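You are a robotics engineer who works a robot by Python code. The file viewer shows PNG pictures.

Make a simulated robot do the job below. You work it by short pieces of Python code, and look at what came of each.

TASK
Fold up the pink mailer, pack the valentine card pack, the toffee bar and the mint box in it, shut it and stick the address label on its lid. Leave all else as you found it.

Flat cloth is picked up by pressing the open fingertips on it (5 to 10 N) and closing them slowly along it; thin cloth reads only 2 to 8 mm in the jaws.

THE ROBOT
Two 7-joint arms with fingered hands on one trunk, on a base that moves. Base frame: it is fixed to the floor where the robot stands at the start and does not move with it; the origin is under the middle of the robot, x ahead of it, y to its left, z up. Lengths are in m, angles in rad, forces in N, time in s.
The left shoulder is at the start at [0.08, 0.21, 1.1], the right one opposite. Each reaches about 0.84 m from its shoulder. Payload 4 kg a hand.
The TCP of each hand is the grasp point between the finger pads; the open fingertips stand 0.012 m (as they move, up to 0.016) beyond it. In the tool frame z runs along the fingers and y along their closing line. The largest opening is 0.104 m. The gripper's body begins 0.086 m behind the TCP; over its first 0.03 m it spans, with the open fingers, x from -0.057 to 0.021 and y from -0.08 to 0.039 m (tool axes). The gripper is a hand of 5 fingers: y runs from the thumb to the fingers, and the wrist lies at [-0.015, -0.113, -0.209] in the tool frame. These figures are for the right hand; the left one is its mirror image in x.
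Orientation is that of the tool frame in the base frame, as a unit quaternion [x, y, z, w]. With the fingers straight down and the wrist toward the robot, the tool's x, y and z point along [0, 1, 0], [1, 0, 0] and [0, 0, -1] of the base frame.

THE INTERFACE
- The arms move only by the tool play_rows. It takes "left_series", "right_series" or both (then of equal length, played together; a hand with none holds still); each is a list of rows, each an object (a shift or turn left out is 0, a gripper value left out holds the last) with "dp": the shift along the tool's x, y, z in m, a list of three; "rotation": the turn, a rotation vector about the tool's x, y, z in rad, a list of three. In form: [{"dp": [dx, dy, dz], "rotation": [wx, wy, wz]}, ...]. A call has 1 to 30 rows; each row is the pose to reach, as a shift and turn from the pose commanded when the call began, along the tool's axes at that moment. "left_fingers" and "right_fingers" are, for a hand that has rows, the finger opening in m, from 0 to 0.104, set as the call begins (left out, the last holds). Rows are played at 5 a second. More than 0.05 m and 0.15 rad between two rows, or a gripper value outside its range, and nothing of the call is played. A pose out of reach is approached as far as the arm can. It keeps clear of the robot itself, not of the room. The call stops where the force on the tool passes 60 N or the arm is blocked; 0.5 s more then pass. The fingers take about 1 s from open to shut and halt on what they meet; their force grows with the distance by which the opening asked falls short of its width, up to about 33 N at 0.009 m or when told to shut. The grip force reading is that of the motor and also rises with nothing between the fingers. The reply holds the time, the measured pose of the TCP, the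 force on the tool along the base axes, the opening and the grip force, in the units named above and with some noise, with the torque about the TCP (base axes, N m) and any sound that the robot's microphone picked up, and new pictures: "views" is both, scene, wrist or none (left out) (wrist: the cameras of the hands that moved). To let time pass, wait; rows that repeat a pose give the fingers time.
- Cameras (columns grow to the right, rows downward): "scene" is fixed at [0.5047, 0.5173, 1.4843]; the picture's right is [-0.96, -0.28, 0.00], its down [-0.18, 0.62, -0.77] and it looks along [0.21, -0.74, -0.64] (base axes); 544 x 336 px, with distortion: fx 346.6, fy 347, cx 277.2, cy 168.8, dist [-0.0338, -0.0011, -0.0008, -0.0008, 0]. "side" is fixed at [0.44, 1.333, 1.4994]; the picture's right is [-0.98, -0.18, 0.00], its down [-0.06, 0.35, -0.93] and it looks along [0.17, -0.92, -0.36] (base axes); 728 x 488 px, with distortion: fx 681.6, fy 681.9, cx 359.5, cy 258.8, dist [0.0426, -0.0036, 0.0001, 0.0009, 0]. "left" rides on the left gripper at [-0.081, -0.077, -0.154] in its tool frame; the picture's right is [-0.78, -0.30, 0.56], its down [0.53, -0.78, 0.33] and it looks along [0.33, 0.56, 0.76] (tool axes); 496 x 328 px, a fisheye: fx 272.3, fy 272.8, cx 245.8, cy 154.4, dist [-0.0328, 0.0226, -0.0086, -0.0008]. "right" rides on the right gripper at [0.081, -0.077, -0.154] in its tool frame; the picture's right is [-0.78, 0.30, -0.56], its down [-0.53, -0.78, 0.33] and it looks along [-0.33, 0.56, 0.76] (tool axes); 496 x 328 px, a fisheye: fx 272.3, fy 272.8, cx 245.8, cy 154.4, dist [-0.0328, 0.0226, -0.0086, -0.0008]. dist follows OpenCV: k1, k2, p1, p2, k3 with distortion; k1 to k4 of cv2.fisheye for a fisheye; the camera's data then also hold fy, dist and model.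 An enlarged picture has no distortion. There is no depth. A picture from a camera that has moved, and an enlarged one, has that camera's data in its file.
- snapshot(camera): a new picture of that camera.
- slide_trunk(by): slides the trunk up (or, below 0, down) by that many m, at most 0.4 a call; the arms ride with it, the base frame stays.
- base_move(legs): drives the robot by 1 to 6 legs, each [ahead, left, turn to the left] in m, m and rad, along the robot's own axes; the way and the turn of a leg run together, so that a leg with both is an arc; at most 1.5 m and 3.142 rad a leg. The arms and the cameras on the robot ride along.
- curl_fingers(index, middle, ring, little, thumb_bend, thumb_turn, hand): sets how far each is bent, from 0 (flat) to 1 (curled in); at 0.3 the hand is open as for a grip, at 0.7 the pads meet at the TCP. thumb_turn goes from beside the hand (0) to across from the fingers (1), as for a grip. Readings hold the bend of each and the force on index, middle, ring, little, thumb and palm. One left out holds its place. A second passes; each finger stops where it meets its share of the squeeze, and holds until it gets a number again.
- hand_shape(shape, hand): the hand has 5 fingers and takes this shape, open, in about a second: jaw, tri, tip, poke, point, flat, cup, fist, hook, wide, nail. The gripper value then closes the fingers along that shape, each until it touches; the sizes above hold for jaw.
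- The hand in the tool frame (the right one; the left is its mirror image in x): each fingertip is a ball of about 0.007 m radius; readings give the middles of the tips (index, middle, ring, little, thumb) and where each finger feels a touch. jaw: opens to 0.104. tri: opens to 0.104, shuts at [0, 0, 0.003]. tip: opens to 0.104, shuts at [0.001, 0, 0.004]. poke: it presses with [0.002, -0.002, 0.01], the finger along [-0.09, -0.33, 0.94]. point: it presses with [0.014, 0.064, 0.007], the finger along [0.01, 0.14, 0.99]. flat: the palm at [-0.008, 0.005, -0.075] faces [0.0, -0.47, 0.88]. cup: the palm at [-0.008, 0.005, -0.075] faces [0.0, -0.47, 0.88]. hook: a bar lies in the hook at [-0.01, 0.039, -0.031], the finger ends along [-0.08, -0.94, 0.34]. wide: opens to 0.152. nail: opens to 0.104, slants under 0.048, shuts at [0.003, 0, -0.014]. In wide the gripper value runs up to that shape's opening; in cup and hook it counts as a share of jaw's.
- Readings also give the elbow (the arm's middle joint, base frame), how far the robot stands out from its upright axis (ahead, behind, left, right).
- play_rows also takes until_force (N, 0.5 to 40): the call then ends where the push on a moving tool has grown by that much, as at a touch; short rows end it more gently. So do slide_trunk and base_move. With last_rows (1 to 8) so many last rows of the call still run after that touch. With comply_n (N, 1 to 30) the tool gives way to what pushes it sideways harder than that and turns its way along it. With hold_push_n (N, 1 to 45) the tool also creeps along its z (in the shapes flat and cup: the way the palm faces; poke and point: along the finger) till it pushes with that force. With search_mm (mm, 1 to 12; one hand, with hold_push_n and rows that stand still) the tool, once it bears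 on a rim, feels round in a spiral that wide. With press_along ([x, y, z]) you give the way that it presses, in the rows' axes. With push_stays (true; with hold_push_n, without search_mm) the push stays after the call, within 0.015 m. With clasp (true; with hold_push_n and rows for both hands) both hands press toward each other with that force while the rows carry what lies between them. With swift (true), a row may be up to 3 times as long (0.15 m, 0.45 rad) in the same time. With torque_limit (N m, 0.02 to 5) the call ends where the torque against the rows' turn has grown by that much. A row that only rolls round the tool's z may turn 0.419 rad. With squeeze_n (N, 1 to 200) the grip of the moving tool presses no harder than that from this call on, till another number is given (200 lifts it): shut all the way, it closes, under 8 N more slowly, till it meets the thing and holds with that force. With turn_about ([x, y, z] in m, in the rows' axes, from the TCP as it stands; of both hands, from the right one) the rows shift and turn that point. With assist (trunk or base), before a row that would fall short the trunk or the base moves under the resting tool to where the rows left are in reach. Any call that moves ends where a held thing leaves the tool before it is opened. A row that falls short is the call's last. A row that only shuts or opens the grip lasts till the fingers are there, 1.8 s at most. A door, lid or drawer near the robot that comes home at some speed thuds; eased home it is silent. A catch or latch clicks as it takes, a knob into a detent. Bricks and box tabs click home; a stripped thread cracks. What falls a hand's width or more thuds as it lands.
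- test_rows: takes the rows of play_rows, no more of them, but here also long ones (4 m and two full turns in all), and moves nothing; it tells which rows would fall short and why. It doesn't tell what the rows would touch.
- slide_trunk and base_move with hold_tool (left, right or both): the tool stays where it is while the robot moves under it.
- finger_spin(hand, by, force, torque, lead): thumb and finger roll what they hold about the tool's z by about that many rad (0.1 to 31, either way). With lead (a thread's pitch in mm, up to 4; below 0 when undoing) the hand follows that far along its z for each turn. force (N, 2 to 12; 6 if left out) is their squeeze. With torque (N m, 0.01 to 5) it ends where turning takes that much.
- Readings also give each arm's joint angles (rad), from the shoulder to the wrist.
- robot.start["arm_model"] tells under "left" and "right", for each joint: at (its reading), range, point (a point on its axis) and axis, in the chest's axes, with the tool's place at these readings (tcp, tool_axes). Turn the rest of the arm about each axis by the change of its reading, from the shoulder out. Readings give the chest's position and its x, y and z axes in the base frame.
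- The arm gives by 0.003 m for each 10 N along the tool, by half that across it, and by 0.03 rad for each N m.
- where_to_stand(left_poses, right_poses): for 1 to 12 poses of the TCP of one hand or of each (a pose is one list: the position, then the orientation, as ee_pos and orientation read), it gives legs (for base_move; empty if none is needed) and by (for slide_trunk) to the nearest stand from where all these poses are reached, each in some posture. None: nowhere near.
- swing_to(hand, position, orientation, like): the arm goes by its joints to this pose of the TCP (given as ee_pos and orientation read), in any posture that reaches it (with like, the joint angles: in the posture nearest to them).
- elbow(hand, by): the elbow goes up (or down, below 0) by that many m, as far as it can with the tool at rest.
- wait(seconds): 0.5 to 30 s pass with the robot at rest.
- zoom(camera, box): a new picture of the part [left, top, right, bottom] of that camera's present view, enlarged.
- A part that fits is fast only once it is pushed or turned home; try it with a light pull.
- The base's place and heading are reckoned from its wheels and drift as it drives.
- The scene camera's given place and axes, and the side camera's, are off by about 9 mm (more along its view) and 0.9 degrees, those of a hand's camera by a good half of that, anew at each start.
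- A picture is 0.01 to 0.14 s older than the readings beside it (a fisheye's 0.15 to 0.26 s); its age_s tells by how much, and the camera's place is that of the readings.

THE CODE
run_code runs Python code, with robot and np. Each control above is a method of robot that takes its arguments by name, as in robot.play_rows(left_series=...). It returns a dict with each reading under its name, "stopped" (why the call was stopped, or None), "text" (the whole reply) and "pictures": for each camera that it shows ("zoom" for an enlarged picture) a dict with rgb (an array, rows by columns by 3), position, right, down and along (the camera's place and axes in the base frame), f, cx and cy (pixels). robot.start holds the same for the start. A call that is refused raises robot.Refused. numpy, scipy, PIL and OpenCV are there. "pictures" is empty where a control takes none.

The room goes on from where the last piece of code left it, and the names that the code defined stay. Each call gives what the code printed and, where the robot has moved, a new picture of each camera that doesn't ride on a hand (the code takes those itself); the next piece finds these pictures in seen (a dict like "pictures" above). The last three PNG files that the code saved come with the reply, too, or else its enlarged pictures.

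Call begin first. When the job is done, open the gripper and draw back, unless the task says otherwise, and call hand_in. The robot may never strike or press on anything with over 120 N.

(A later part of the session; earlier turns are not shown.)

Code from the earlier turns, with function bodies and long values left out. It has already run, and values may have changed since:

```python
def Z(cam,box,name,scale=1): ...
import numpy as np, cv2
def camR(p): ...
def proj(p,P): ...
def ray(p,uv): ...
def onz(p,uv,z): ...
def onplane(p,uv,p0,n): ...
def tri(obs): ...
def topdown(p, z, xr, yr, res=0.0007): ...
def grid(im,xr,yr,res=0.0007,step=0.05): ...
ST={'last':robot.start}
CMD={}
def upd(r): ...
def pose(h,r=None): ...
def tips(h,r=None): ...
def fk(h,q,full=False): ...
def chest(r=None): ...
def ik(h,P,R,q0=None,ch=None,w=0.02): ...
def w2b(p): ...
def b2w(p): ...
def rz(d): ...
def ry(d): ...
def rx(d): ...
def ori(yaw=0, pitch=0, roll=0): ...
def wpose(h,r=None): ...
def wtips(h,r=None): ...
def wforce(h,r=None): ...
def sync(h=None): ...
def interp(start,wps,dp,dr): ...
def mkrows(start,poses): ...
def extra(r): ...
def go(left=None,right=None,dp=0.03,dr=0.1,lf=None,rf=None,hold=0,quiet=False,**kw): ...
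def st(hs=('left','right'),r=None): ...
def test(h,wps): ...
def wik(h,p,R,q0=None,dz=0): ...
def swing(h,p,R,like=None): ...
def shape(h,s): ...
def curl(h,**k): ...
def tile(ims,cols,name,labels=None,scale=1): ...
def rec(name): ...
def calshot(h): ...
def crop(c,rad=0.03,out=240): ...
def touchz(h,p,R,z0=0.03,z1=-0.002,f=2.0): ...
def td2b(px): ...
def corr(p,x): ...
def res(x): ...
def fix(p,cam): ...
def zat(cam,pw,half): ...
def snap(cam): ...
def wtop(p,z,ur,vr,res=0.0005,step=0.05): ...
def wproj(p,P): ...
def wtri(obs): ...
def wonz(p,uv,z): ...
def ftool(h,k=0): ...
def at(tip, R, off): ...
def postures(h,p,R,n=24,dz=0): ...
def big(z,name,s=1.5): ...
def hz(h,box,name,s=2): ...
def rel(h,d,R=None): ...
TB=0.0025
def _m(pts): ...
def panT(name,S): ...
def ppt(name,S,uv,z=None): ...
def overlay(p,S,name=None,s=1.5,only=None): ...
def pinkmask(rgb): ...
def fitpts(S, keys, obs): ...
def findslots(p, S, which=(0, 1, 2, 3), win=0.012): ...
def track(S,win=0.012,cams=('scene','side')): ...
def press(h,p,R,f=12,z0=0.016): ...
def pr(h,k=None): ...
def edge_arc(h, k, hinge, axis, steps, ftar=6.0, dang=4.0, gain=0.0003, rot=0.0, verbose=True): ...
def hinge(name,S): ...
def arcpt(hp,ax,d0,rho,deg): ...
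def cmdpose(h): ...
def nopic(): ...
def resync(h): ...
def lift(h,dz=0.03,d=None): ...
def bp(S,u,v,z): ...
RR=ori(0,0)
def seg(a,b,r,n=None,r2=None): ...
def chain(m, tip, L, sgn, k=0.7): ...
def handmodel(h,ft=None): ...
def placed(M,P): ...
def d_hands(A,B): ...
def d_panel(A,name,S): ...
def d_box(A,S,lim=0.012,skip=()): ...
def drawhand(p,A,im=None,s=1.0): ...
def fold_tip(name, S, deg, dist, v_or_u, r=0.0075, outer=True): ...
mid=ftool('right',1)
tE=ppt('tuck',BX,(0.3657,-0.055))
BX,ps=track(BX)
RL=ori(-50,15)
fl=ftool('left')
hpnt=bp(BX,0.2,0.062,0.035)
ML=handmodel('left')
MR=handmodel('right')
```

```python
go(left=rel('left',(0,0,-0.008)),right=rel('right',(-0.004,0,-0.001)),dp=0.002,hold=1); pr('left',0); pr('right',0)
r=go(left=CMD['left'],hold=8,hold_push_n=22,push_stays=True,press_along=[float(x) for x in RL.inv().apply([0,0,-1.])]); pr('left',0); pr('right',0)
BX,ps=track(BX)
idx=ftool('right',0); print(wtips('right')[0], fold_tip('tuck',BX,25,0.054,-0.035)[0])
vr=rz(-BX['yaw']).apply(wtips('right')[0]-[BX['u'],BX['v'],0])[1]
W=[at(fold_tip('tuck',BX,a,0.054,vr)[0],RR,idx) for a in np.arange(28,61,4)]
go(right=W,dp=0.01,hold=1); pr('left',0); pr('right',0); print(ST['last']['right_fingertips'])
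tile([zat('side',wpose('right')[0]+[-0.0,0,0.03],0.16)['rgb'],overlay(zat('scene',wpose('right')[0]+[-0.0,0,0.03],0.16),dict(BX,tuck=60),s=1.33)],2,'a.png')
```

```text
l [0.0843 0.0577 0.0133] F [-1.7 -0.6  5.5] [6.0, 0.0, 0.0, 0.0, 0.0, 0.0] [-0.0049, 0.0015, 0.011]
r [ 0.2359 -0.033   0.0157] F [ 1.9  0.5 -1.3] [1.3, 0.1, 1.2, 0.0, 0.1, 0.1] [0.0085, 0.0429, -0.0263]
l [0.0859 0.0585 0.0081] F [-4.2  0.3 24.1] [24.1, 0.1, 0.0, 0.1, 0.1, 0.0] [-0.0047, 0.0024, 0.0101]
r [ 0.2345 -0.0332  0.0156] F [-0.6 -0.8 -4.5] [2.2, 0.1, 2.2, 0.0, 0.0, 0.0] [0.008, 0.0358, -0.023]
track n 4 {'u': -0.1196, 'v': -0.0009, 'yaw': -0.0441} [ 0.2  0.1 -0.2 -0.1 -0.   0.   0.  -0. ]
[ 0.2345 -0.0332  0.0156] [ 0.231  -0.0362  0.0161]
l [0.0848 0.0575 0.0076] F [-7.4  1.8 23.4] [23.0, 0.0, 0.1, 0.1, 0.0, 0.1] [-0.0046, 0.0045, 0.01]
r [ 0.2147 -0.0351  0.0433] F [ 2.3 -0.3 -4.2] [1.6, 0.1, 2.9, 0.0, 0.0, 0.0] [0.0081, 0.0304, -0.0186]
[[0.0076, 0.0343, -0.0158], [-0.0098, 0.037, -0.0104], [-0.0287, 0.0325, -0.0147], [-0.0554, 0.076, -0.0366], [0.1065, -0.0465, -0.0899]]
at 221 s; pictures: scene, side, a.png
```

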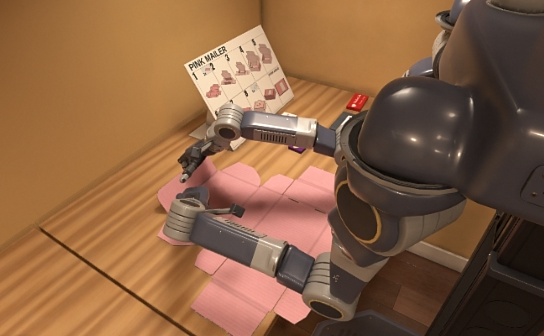

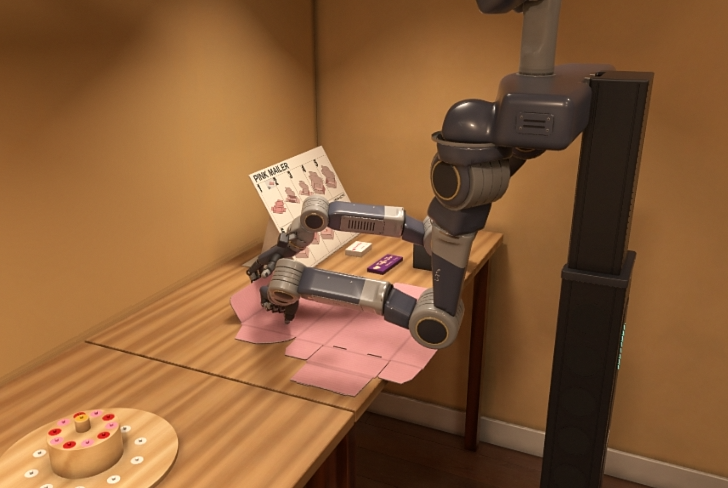

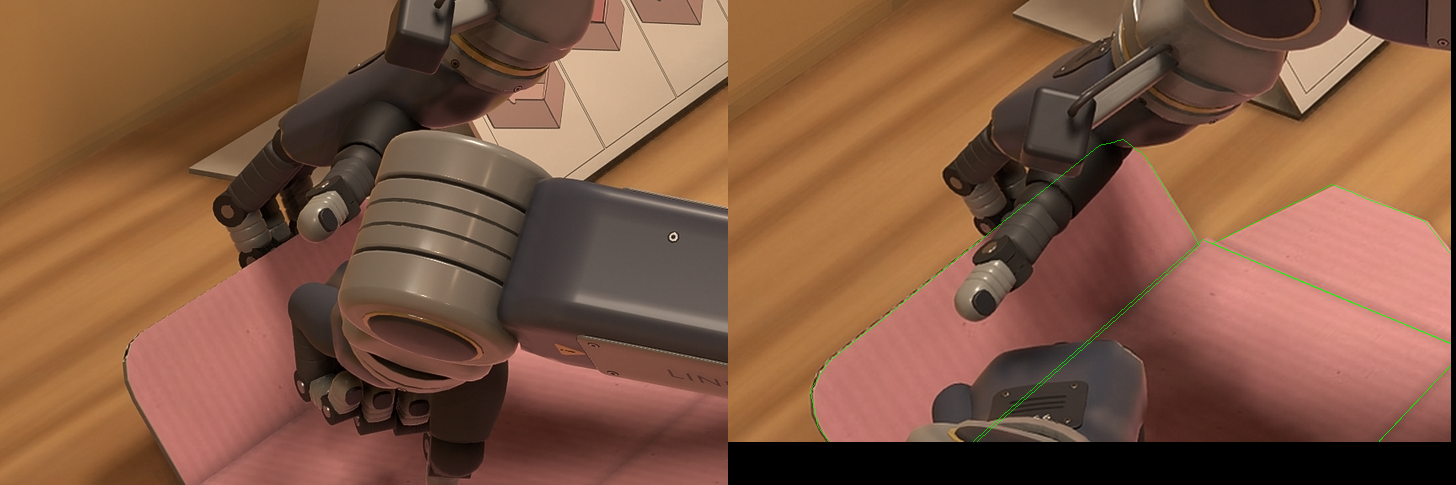

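```python
ML=handmodel('left'); AL=placed(ML,wpose('left'))
for a in (100,115,125,130,135):
    tip,T=fold_tip('tuck',BX,a,0.054,vr); print(a,d_hands(AL,placed(MR,at(tip,RR,idx))),round(d_panel(AL,'tuck',T).min()*1000))
for lo,hi in ((65,101),(105,131)):
    W=[at(fold_tip('tuck',BX,a,0.054,vr)[0],RR,idx) for a in np.arange(lo,hi,5)]
    r=go(right=W,dp=0.01,hold=2); pr('left',0); pr('right',0); print(r['right_fingertips'][0],r.get('right_mean force'))
i1=overlay(zat('side',ppt('lid',BX,(0.298,0.0)),0.16),dict(BX,tuck=130),s=1)
W=[at(fold_tip('tuck',BX,a,0.054,vr)[0],RR,idx) for a in np.arange(125,74,-5)]
r=go(right=W,dp=0.01,hold=1); pr('right',0)
z=zat('side',ppt('lid',BX,(0.298,0.0)),0.16); z2=zat('scene',ppt('lid',BX,(0.298,0.0)),0.16)
tile([i1,overlay(z,dict(BX,tuck=105),s=1),overlay(z2,dict(BX,tuck=105),s=1.33)],2,'a.png')
```

```text
100 (20, np.str_('palm'), np.str_('thumb')) 37
115 (16, np.str_('palm'), np.str_('thumb')) 21
125 (11, np.str_('palm'), np.str_('thumb')) 10
130 (8, np.str_('palm'), np.str_('thumb')) 5
135 (5, np.str_('palm'), np.str_('thumb')) 0
l [0.085  0.0572 0.0081] F [-6.6  1.8 22.3] [23.3, 0.1, 0.0, 0.1, 0.0, 0.0] [-0.0049, 0.0032, 0.0117]
r [ 0.18   -0.0343  0.056 ] F [ 4.3  0.9 -0.5] [1.3, 0.0, 2.2, 0.0, 0.1, 0.0] [0.0082, 0.0286, -0.0156]
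[0.0076, 0.0343, -0.0158] [3.73, -0.79, -1.89]
l [0.0854 0.0562 0.0086] F [-6.9  2.2 21.6] [21.8, 0.1, 0.0, 0.1, 0.0, 0.0] [-0.0052, 0.0026, 0.0098]
r [ 0.1544 -0.0348  0.0516] F [ 4.6 -0.7  0.2] [0.7, 1.7, 2.1, 0.0, 0.0, 0.0] [0.0119, 0.0303, -0.0089]
[0.0076, 0.0343, -0.0158] [4.75, -1.15, 1.43]
r [ 0.2029 -0.0329  0.0489] F [0.7 0.3 0.6] [0.0, 0.0, 0.0, 0.0, 0.0, 0.0] None
at 229 s; pictures: scene, side, a.png
```

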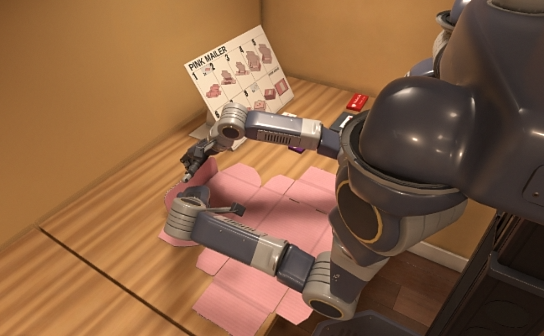

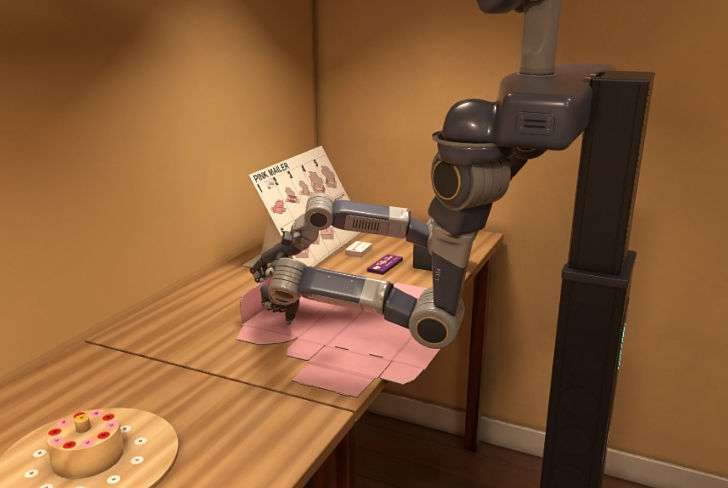

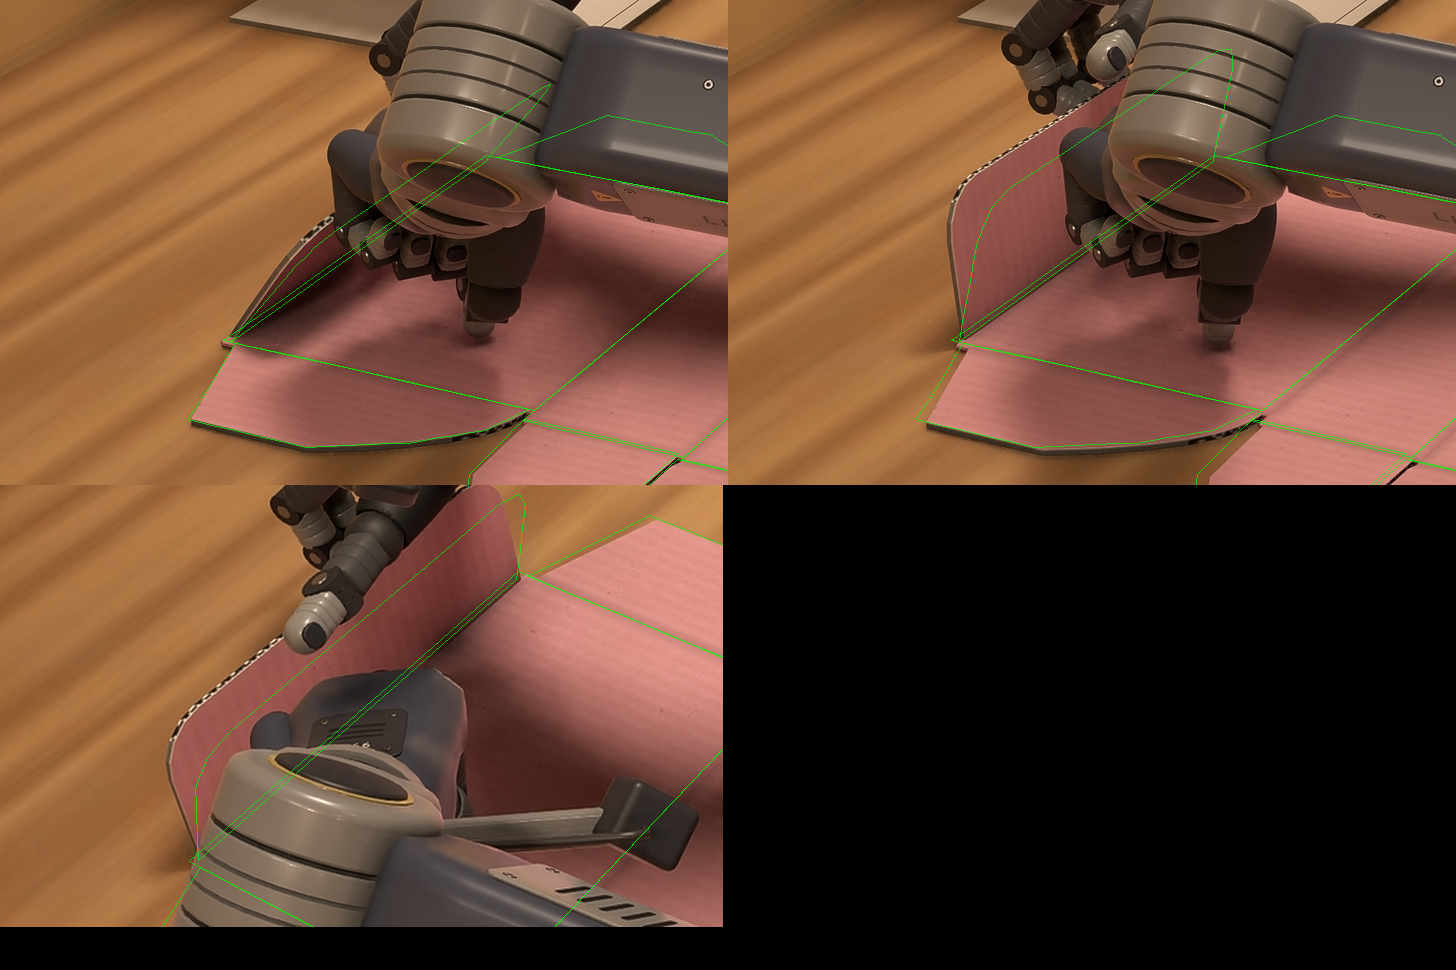

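```python
go(right=rel('right',(0.005,0,0.06)))
lift('left',d=(-0.01,0.0,0.04))
go(left=at(bp(BX,0.0,0.06,0.05),ori(-70,10),fl))
shape('right','jaw'); go(right=CMD['right'],rf=0.04,hold=2)
BX,ps=track(BX)
z=zat('side',ppt('lid',BX,(0.298,0.0)),0.16); z2=zat('scene',ppt('lid',BX,(0.298,0.0)),0.16)
BX['tuck']=86
tile([overlay(z,BX,s=1),overlay(z2,BX,s=1.33)],2,'a.png')
MR=handmodel('right',[[0.006,0.008,0.004],[-0.011,0.008,0.004],[-0.027,0.009,0],[-0.042,0.011,-0.012],[0,-0.009,0.003]])
RL=ori(-70,10); AL=placed(ML,at(bp(BX,0.0,0.06,0.0095),RL,fl))
def tuckgrip(th,pitch,v=-0.02):
    T=dict(BX,back=th); return (ppt('tuck',T,(0.298+0.05,v),z=TB/2),ori(BX['yaw'],pitch)),T
for th in (0,20,40,60,75,90):
    P,T=tuckgrip(th,th*0.9-4); AR=placed(MR,P); q,e1,e2=wik('right',*P)
    print(th,d_hands(AL,AR),d_box(AL,T,0.02)[1:],np.round(q,2),round(e1,4))
```

```text
track n 5 {'u': -0.1234, 'v': -0.0008, 'yaw': 0.137} [ 0.5  0.2  0.1  0.1  0.2  0.  -0.2 -0.  -0.6 -0.5]
0 (192, np.str_('palm'), np.str_('cam')) [(2, 'index', 'table')] [-0.27  0.75 -0.25  1.01 -0.09 -1.23  0.5 ] 0.0
20 (164, np.str_('wrist'), np.str_('cam')) [(2, 'index', 'table')] [-0.26  0.53 -0.31  1.48 -0.31 -1.23  0.58] 0.0
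40 (119, np.str_('wrist'), np.str_('cam')) [(2, 'index', 'table')] [-0.3   0.28 -0.38  1.83 -0.63 -1.12  0.69] 0.0
60 (87, np.str_('wrist'), np.str_('cam')) [(2, 'index', 'table')] [-0.43 -0.03 -0.43  2.02 -1.19 -0.95  1.01] 0.0
75 (60, np.str_('cam'), np.str_('cam')) [(2, 'index', 'table')] [-0.75 -0.24 -0.3   2.01 -1.73 -1.    1.44] 0.0001
90 (41, np.str_('cam'), np.str_('cam')) [(2, 'index', 'table'), (16, 'palm', 'lid'), (19, 'palm', 'back')] [-1.07 -0.34 -0.21  1.87 -2.08 -1.3   1.73] 0.0
at 236 s; pictures: scene, side, a.png
```

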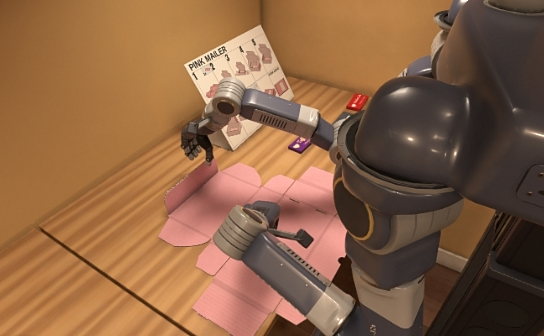

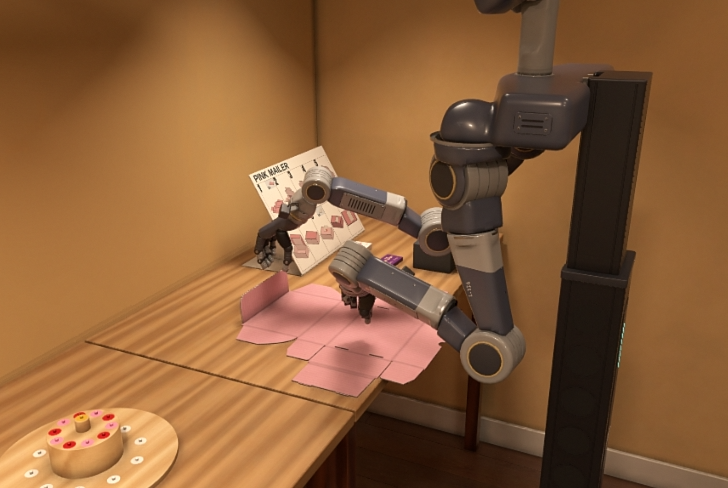

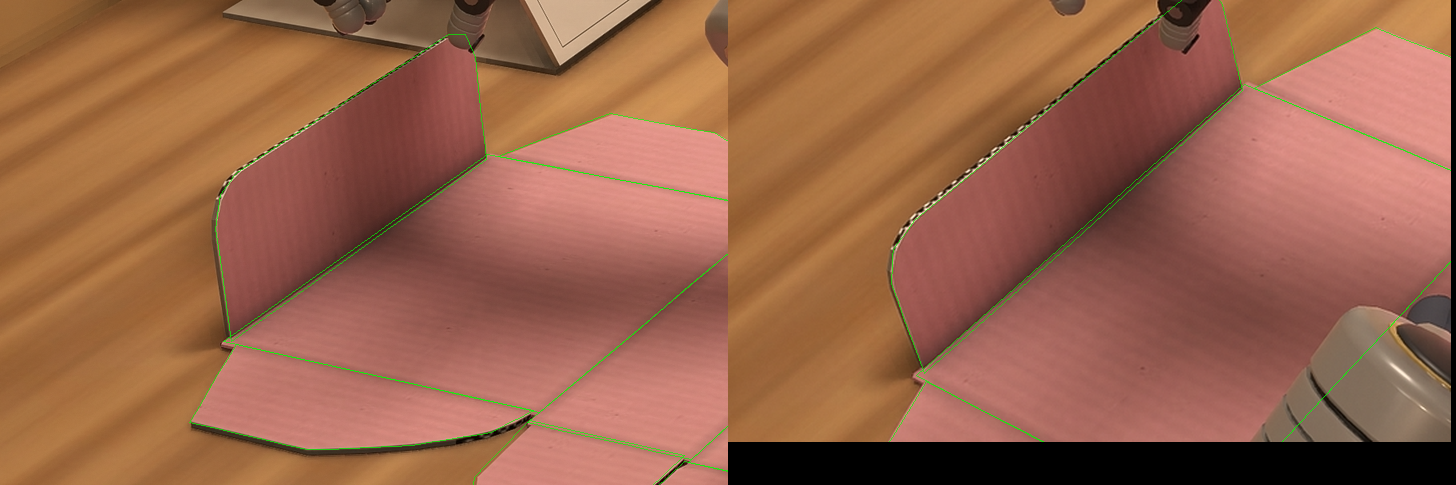

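```python
def holdat(h,pnt,R,f,k=0,z0=0.0125):
    off=ftool(h,k); go(**{h:at((pnt[0],pnt[1],z0),R,off)},dp=0.012)
    r=go(**{h:CMD[h]},hold=7,hold_push_n=f,push_stays=True,press_along=[float(x) for x in R.inv().apply([0,0,-1.])]); pr(h,k); return r
holdat('left',bp(BX,0.0,0.06,0),RL,14)
P,T=tuckgrip(0,-4)
go(right=(P[0]+[0,0,0.04],P[1])); go(right=P,dp=0.01)
r=go(right=P,rf=0.0,squeeze_n=10,hold=4); st('right')
W=[tuckgrip(th,th*0.9-4)[0] for th in np.arange(3,43,3)]
r=go(right=W); st('right')
i1=overlay(zat('side',(0.0,0,0.1),0.3),dict(BX,back=42),s=1)
if not r['stopped']:
    W=[tuckgrip(th,th*0.88-4)[0] for th in np.arange(45,79,3)]
    r=go(right=W,hold=1); st('right')
tile([i1,overlay(zat('side',(0.0,0,0.1),0.3),dict(BX,back=78),s=1)],2,'a.png')
```

```text
l [-0.1237  0.0597  0.0097] F [-2.4  1.3 14.3] [14.3, 0.0, 0.0, 0.0, 0.0, 0.1] [-0.0053, 0.0011, 0.0109]
right t 243.9 p [ 0.1785 -0.019   0.0513] err [0.3 1.1 0.2] rerr [0.002 0.002 0.008] F [0.8 1.  0. ] w 0.0 ff [3.3, 3.6, 2.2, 1.1, 9.6, 0.1] q [-0.269, 0.757, -0.244, 1.002, -0.093, -1.225, 0.49]
    right_touch [[0.0061, -0.0004, 0.0037], [-0.0116, 0.0006, 0.0044], [-0.0277, -0.0004, 0.0007], [-0.0423, -0.0009, -0.0108], [-0.0009, -0.0021, 0.0038]]
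right t 247.3 p [ 0.0876 -0.0202  0.189 ] err [ 0.7  0.1 -0.1] rerr [ 0.001  0.003 -0.   ] F [ 1.6  0.3 -1.4] w 0.0 ff [2.8, 3.7, 2.0, 1.2, 10.0, 0.0] q [-0.304, 0.264, -0.403, 1.848, -0.677, -1.117, 0.717]
    right_touch [[0.0062, 0.0, 0.0038], [-0.0109, 0.0002, 0.0044], [-0.0288, -0.0011, 0.0003], [-0.0424, -0.0025, -0.0105], [-0.0005, -0.0035, 0.0021]]
right t 250.3 p [-0.0499 -0.0196  0.2344] err [-0.8  1.   2.4] rerr [-0.005  0.004  0.003] F [1.6 1.4 1. ] w 0.0 ff [3.1, 3.8, 2.0, 1.1, 9.3, 0.0] q [-0.456, -0.298, -0.564, 2.005, -1.852, -0.946, 1.491]
    right_touch [[0.0061, -0.0001, 0.0051], [-0.0105, 0.0003, 0.0048], [-0.028, -0.0011, 0.0016], [-0.043, -0.0033, -0.0115], [0.0004, -0.0031, 0.0027]]
at 250 s; pictures: scene, side, a.png
```

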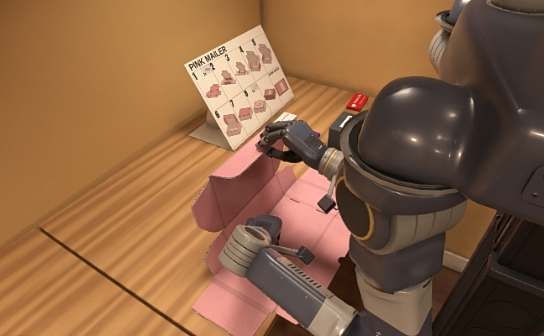

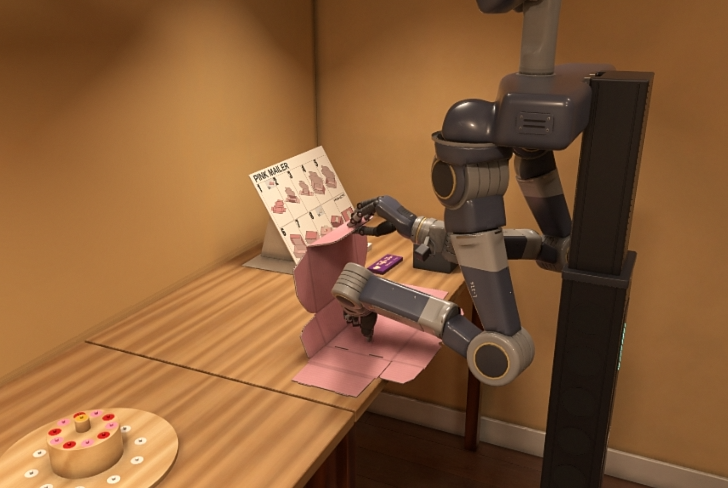

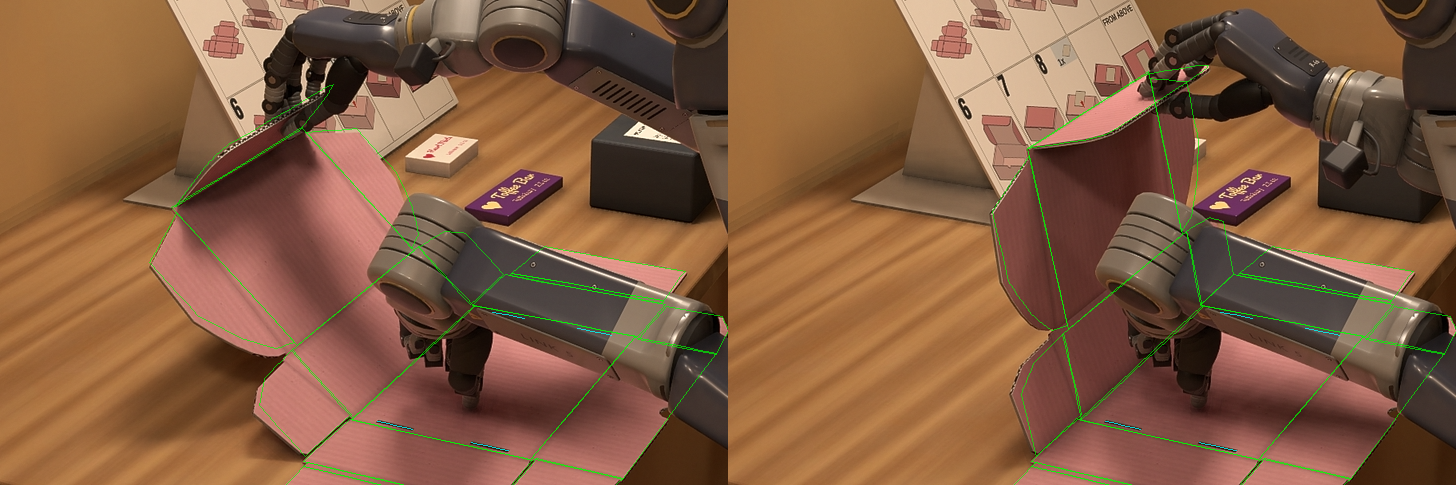

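```python
W=[tuckgrip(th,th*0.88-4)[0] for th in np.arange(75,47,-3)]
r=go(right=W,hold=2); print(r.get('right_mean force'))
r=go(right=CMD['right'],rf=0.05,hold=4)
def back_z(h,d): 
    p,R=CMD[h]; return (p+R.apply([0,0,-d]),R)
go(right=back_z('right',0.05))
z=zat('side',(0.0,0,0.08),0.26); z2=zat('scene',(0.0,0,0.08),0.26)
tile([overlay(z,dict(BX,back=45),s=1),overlay(z2,dict(BX,back=45),s=1.33)],2,'a.png')
```

```text
[0.49, -0.24, 0.41]
at 257 s; pictures: scene, side, a.png
```

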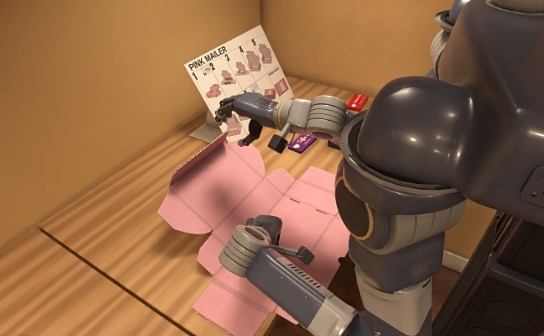

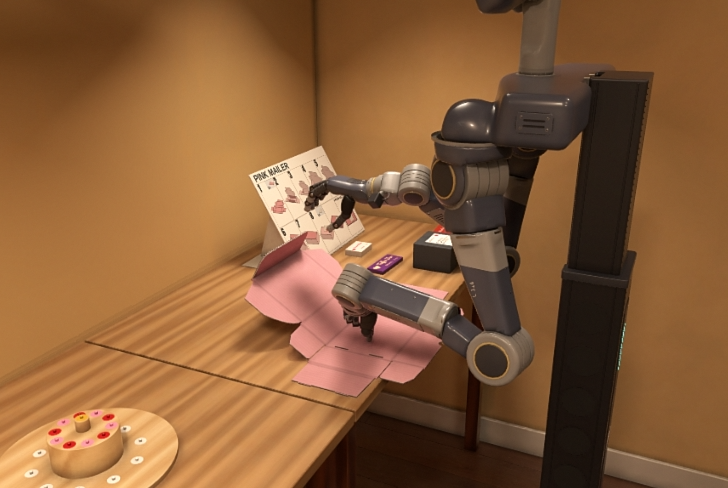

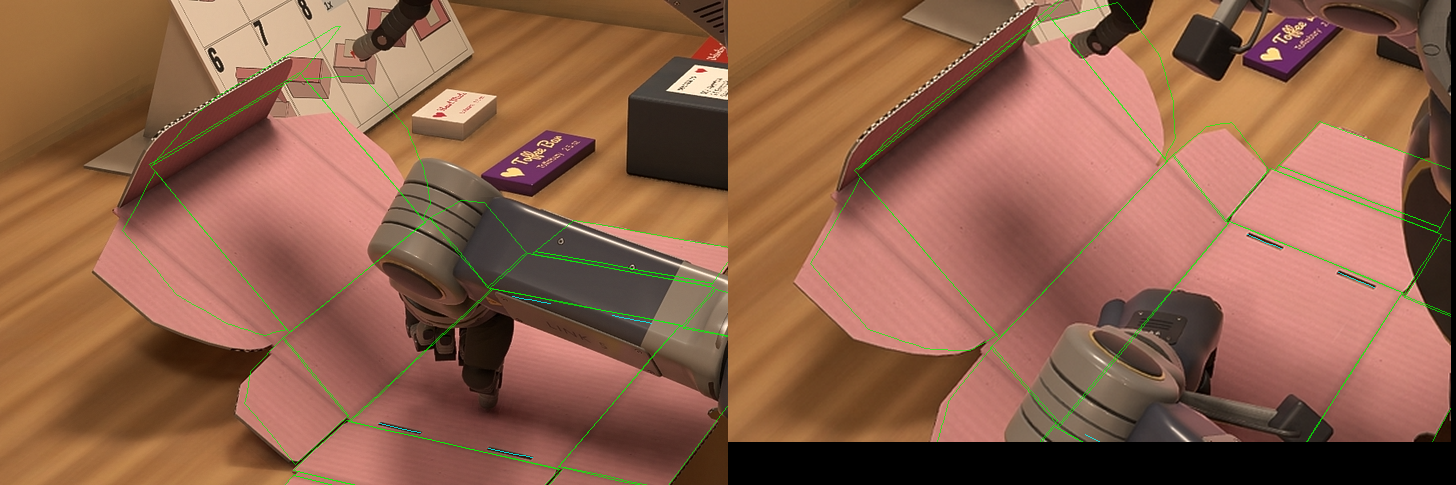

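```python
BX['back']=33
go(right=[((-0.05,-0.1,0.22),ori(10,25)),((-0.16,-0.12,0.12),ori(25,22))])
shape('right','nail'); go(right=CMD['right'],rf=0.045,hold=3,squeeze_n=200); curl('right',index=0.95); th=ftool('right',4); print(ST['last']['right_fingertips'])
MR=handmodel('right'); AL=placed(ML,wpose('left')); st()
for yaw in (0,20,40):
  for pit in (15,25):
    R=ori(yaw,pit); W=[]; o=[]
    for a in (-15,0,45,90,135):
        tip,T=fold_tip('front',BX,a,0.062,-0.04,0.008); P=at(tip,R,th); W.append(P); AR=placed(MR,P)
        o.append((a,d_hands(AL,AR)[0],[x for x in d_box(AR,T,0.004) if x[1]!='thumb' or x[0]<-1]))
    print(yaw,pit,o); print('    ',test('right',[(W[0][0]+[-0.025,0,0.04],R),(W[0][0]+[-0.025,0,0],R)]+W).split('\n')[0])
```

```text
[[0.0063, -0.0061, -0.0358], [-0.0092, -0.0041, -0.0478], [-0.0245, -0.0068, -0.0556], [-0.0359, -0.0084, -0.0628], [0.0012, -0.0298, -0.0143]]
left t 263.7 p [-0.1209  0.0581  0.011 ] err [-0.  -1.5 -2.1] rerr [-0.001 -0.005 -0.002] F [-0.8 -1.7 13.5] w 0.0002 ff [13.5, 0.0, 0.1, 0.0, 0.1, 0.0] q [-0.625, -0.271, 0.511, 1.913, 0.873, -1.292, -1.147]
    left_touch [[-0.0059, -0.0049, 0.0079], None, None, None, None]
right t 263.7 p [-0.161  -0.1203  0.1191] err [-1.  -0.3 -0.9] rerr [ 0.002 -0.004 -0.001] F [-0.2 -0.3  0.5] w 0.0175 ff [0.0, 0.0, 0.0, 0.0, 0.0, 0.0] q [-0.358, -0.935, 0.056, 2.45, 0.255, -0.496, -0.244]
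0 15 [(-15, 96, [(-9, 'middle', 'table'), (-8, 'index', 'front'), (-8, 'middle', 'front'), (-6, 'index', 'table'), (-6, 'middle', 'base'), (-5, 'thumb', 'front'), (-4, 'ring', 'front'), (-4, 'ring', 'table'), (-3, 'little', 'table'), (-2, 'index', 'base'), (-2, 'ring', 'base'), (-1, 'little', 'front')]), (0, 96, [(1, 'index', 'front'), (1, 'middle', 'front')]), (45, 81, []), (90, 56, []), (135, 50, [])]
     every row is in reach
0 25 [(-15, 102, [(-3, 'thumb', 'front'), (-2, 'index', 'front'), (-2, 'middle', 'front'), (1, 'middle', 'table'), (2, 'index', 'table'), (4, 'ring', 'table')]), (0, 102, []), (45, 85, []), (90, 60, []), (135, 49, [])]
     every row is in reach
20 15 [(-15, 92, [(-9, 'middle', 'table'), (-8, 'middle', 'front'), (-7, 'index', 'front'), (-6, 'index', 'table'), (-6, 'ring', 'base'), (-6, 'ring', 'front'), (-5, 'little', 'table'), (-5, 'middle', 'base'), (-5, 'thumb', 'front'), (-4, 'little', 'front'), (-4, 'ring', 'table'), (-2, 'little', 'base')]), (0, 94, [(-2, 'thumb', 'front'), (1, 'index', 'front'), (1, 'middle', 'front')]), (45, 76, []), (90, 45, []), (135, 32, [])]
     every row is in reach
20 25 [(-15, 98, [(-3, 'thumb', 'front'), (-2, 'middle', 'front'), (-1, 'index', 'front'), (1, 'middle', 'table'), (2, 'little', 'front'), (3, 'ring', 'front'), (4, 'little', 'table'), (4, 'ring', 'table')]), (0, 99, []), (45, 81, []), (90, 52, []), (135, 34, [])]
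     every row is in reach
40 15 [(-15, 90, [(-7, 'middle', 'front'), (-7, 'middle', 'table'), (-6, 'little', 'base'), (-5, 'index', 'front'), (-5, 'little', 'front'), (-5, 'little', 'table'), (-5, 'ring', 'base'), (-5, 'ring', 'front'), (-5, 'thumb', 'front'), (-4, 'ring', 'table'), (3, 'middle', 'base')]), (0, 91, [(-2, 'thumb', 'front'), (1, 'index', 'front'), (1, 'middle', 'front')]), (45, 74, []), (90, 42, []), (135, 18, [])]
     every row is in reach
40 25 [(-15, 96, [(-3, 'thumb', 'front'), (-1, 'little', 'table'), (-1, 'middle', 'front'), (0, 'little', 'front'), (1, 'index', 'front'), (2, 'little', 'base'), (2, 'ring', 'table'), (3, 'ring', 'front')]), (0, 96, []), (45, 79, []), (90, 50, []), (135, 23, [])]
     every row is in reach
at 264 s; pictures: scene, side
```

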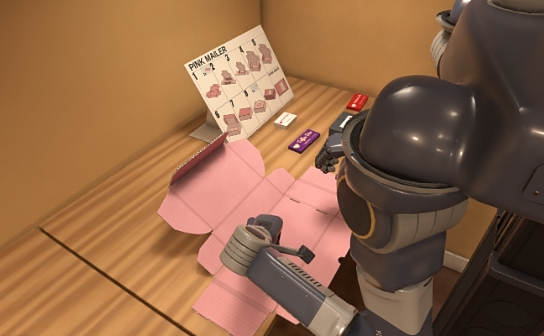

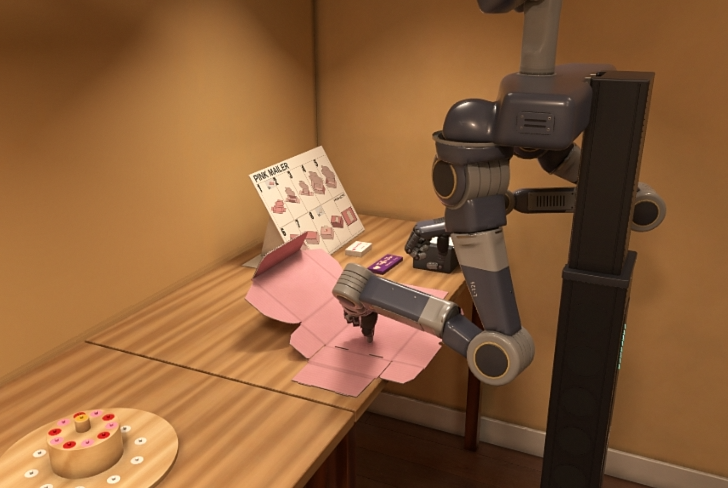

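```python
RR=ori(10,33)
for (ul,vl,ly,lp) in [(0,0.06,-70,10),(0.025,0.045,-85,10),(0.02,0.045,-90,10),(0.03,0.045,-90,10)]:
    AL=placed(ML,at(bp(BX,ul,vl,0.0095),ori(ly,lp),fl))
    tip,T=fold_tip('front',BX,138,0.062,-0.035,0.008); print(ul,vl,ly,d_box(AL,T,0.02),d_hands(AL,placed(MR,at(tip,RR,th))))
lift('left',0.015); RL=ori(-88,10)
go(left=at(bp(BX,0.025,0.045,0.025),RL,fl))
holdat('left',bp(BX,0.025,0.045,0),RL,23)
tip,T=fold_tip('front',BX,-9,0.062,-0.035,0.008); P=at(tip,RR,th); print(tip,d_box(placed(MR,P),BX,0.01))
go(right=[(P[0]+[-0.028,0,0.05],RR),(P[0]+[-0.028,0,0],RR)],dp=0.02); pr('right',4)
go(right=P,dp=0.007,hold=1); pr('right',4)
z=zat('side',tip+[0.02,0,0.02],0.13); z2=hz('right',[130,100,370,260],'b.png',1.5)
tile([overlay(z,BX,s=1),z2['rgb']],2,'a.png'); import os; os.remove('b.png')
```

```text
0 0.06 -70 [(-10, 'thumb', 'front'), (-7, 'thumb', 'earFL'), (0, 'index', 'base'), (2, 'index', 'table'), (11, 'index', 'front')] (39, np.str_('index'), np.str_('index'))
0.025 0.045 -85 [(0, 'index', 'base'), (2, 'index', 'table')] (28, np.str_('index'), np.str_('index'))
0.02 0.045 -90 [(0, 'index', 'base'), (2, 'index', 'table')] (27, np.str_('index'), np.str_('index'))
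0.03 0.045 -90 [(0, 'index', 'base'), (2, 'index', 'table')] (30, np.str_('index'), np.str_('index'))
l [-0.099  0.043  0.009] F [-0.6  2.3 23.8] [23.8, 0.0, 0.0, 0.0, 0.0, 0.0] [-0.0041, 0.0022, 0.0106]
[-0.2593 -0.0361 -0.0176] [(0, 'index', 'front'), (0, 'middle', 'front'), (6, 'little', 'front'), (6, 'ring', 'front'), (10, 'thumb', 'front')]
r [-0.2874 -0.0357 -0.0178] F [ 0.2 -0.1 -0.4] [0.0, 0.0, 0.0, 0.1, 0.1, 0.1] None
r [-0.2592 -0.036  -0.018 ] F [ 0.9 -0.2  0.3] [0.0, 0.1, 0.0, 0.0, 0.1, 0.1] None
at 276 s; pictures: scene, side, a.png
```

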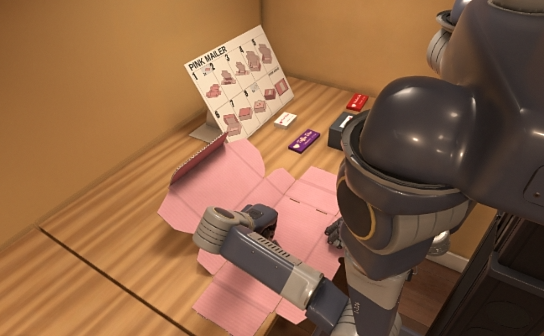

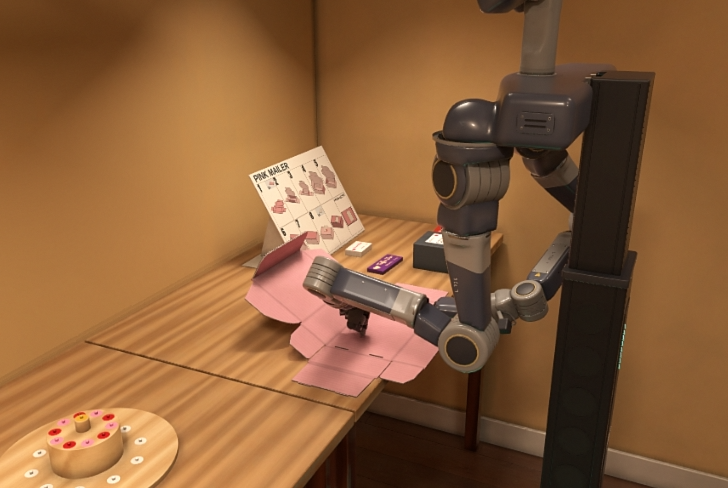

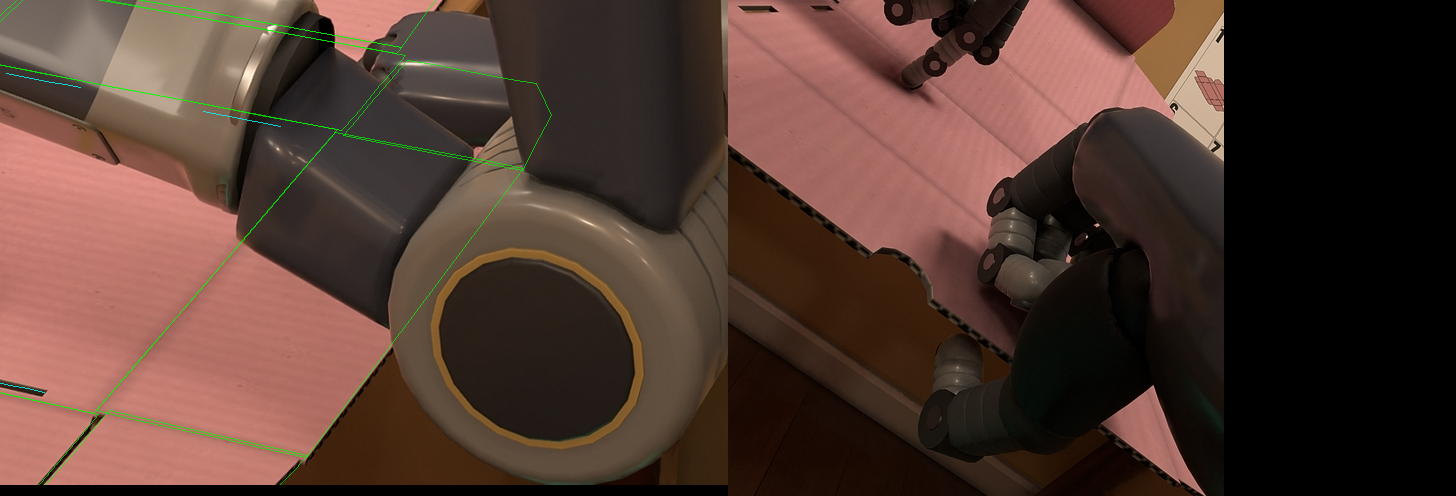

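```python
def fw(a,d=0.060): return at(fold_tip('front',BX,a,d,-0.035,0.008)[0],ori(10,np.interp(a,[0,60,130],[33,25,12])),th)
for lo,hi in ((-5,41),(45,91),(95,136)):
    r=go(right=[fw(a) for a in np.arange(lo,hi,5)],dp=0.01,hold=2); pr('left',0); pr('right',4); print(r['right_fingertips'][4],r.get('right_mean force'))
    if r['stopped']: break
i1=overlay(zat('side',bp(BX,-0.05,0.05,0.03),0.16),dict(BX,front=133),s=1)
r=go(right=[fw(a) for a in np.arange(130,69,-5)],dp=0.01,hold=1); pr('right',4)
BX,ps=track(BX)
z=zat('side',bp(BX,-0.05,0.05,0.03),0.16); z2=zat('scene',bp(BX,-0.05,0.05,0.03),0.16)
tile([i1,overlay(z,dict(BX,front=90),s=1),overlay(z2,dict(BX,front=90),s=1.33)],2,'a.png')
```

```text
l [-0.0987  0.0413  0.0083] F [ 0.4 -3.9 21.5] [21.6, 0.0, 0.0, 0.1, 0.0, 0.1] [-0.0055, -0.0007, 0.0099]
r [-0.2541 -0.0378  0.0293] F [-0.7  0.4 -5.7] [0.1, 0.1, 0.1, 0.0, 4.9, 0.0] [0.0011, -0.0269, -0.0164]
[0.0021, -0.0328, -0.0141] [0.0, 0.27, -5.71]
l [-0.1019  0.0501  0.0102] F [-0.7 -4.5 24.2] [24.1, 0.1, 0.0, 0.0, 0.0, 0.0] [-0.0082, -0.0124, 0.0052]
r [-0.2117 -0.0382  0.0612] F [-2.8  1.3 -2.5] [0.0, 0.0, 0.0, 0.1, 3.2, 0.0] [-0.0008, -0.0268, -0.0078]
[0.0021, -0.0328, -0.0141] [-3.33, 1.02, -1.78]
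l [-0.1019  0.0511  0.0094] F [-1.2  1.2 22.5] [21.8, 0.0, 0.0, 0.0, 0.0, 0.0] [-0.0071, -0.0087, 0.0058]
r [-0.1673 -0.0372  0.0517] F [-5.1  0.3  2.3] [0.0, 0.1, 0.1, 0.1, 4.3, 0.0] [-0.0022, -0.0267, -0.0065]
[0.0009, -0.0319, -0.0134] [-4.89, 1.24, 1.63]
r [-0.2298 -0.0362  0.0553] F [ 0.  -0.4  0.2] [0.0, 0.0, 0.0, 0.1, 0.0, 0.0] None
track n 3 {'u': -0.1206, 'v': 0.0011, 'yaw': 0.9426} [-0.   0.1  0.2 -0.1 -0.2 -0.2]
at 287 s; pictures: scene, side, a.png
```

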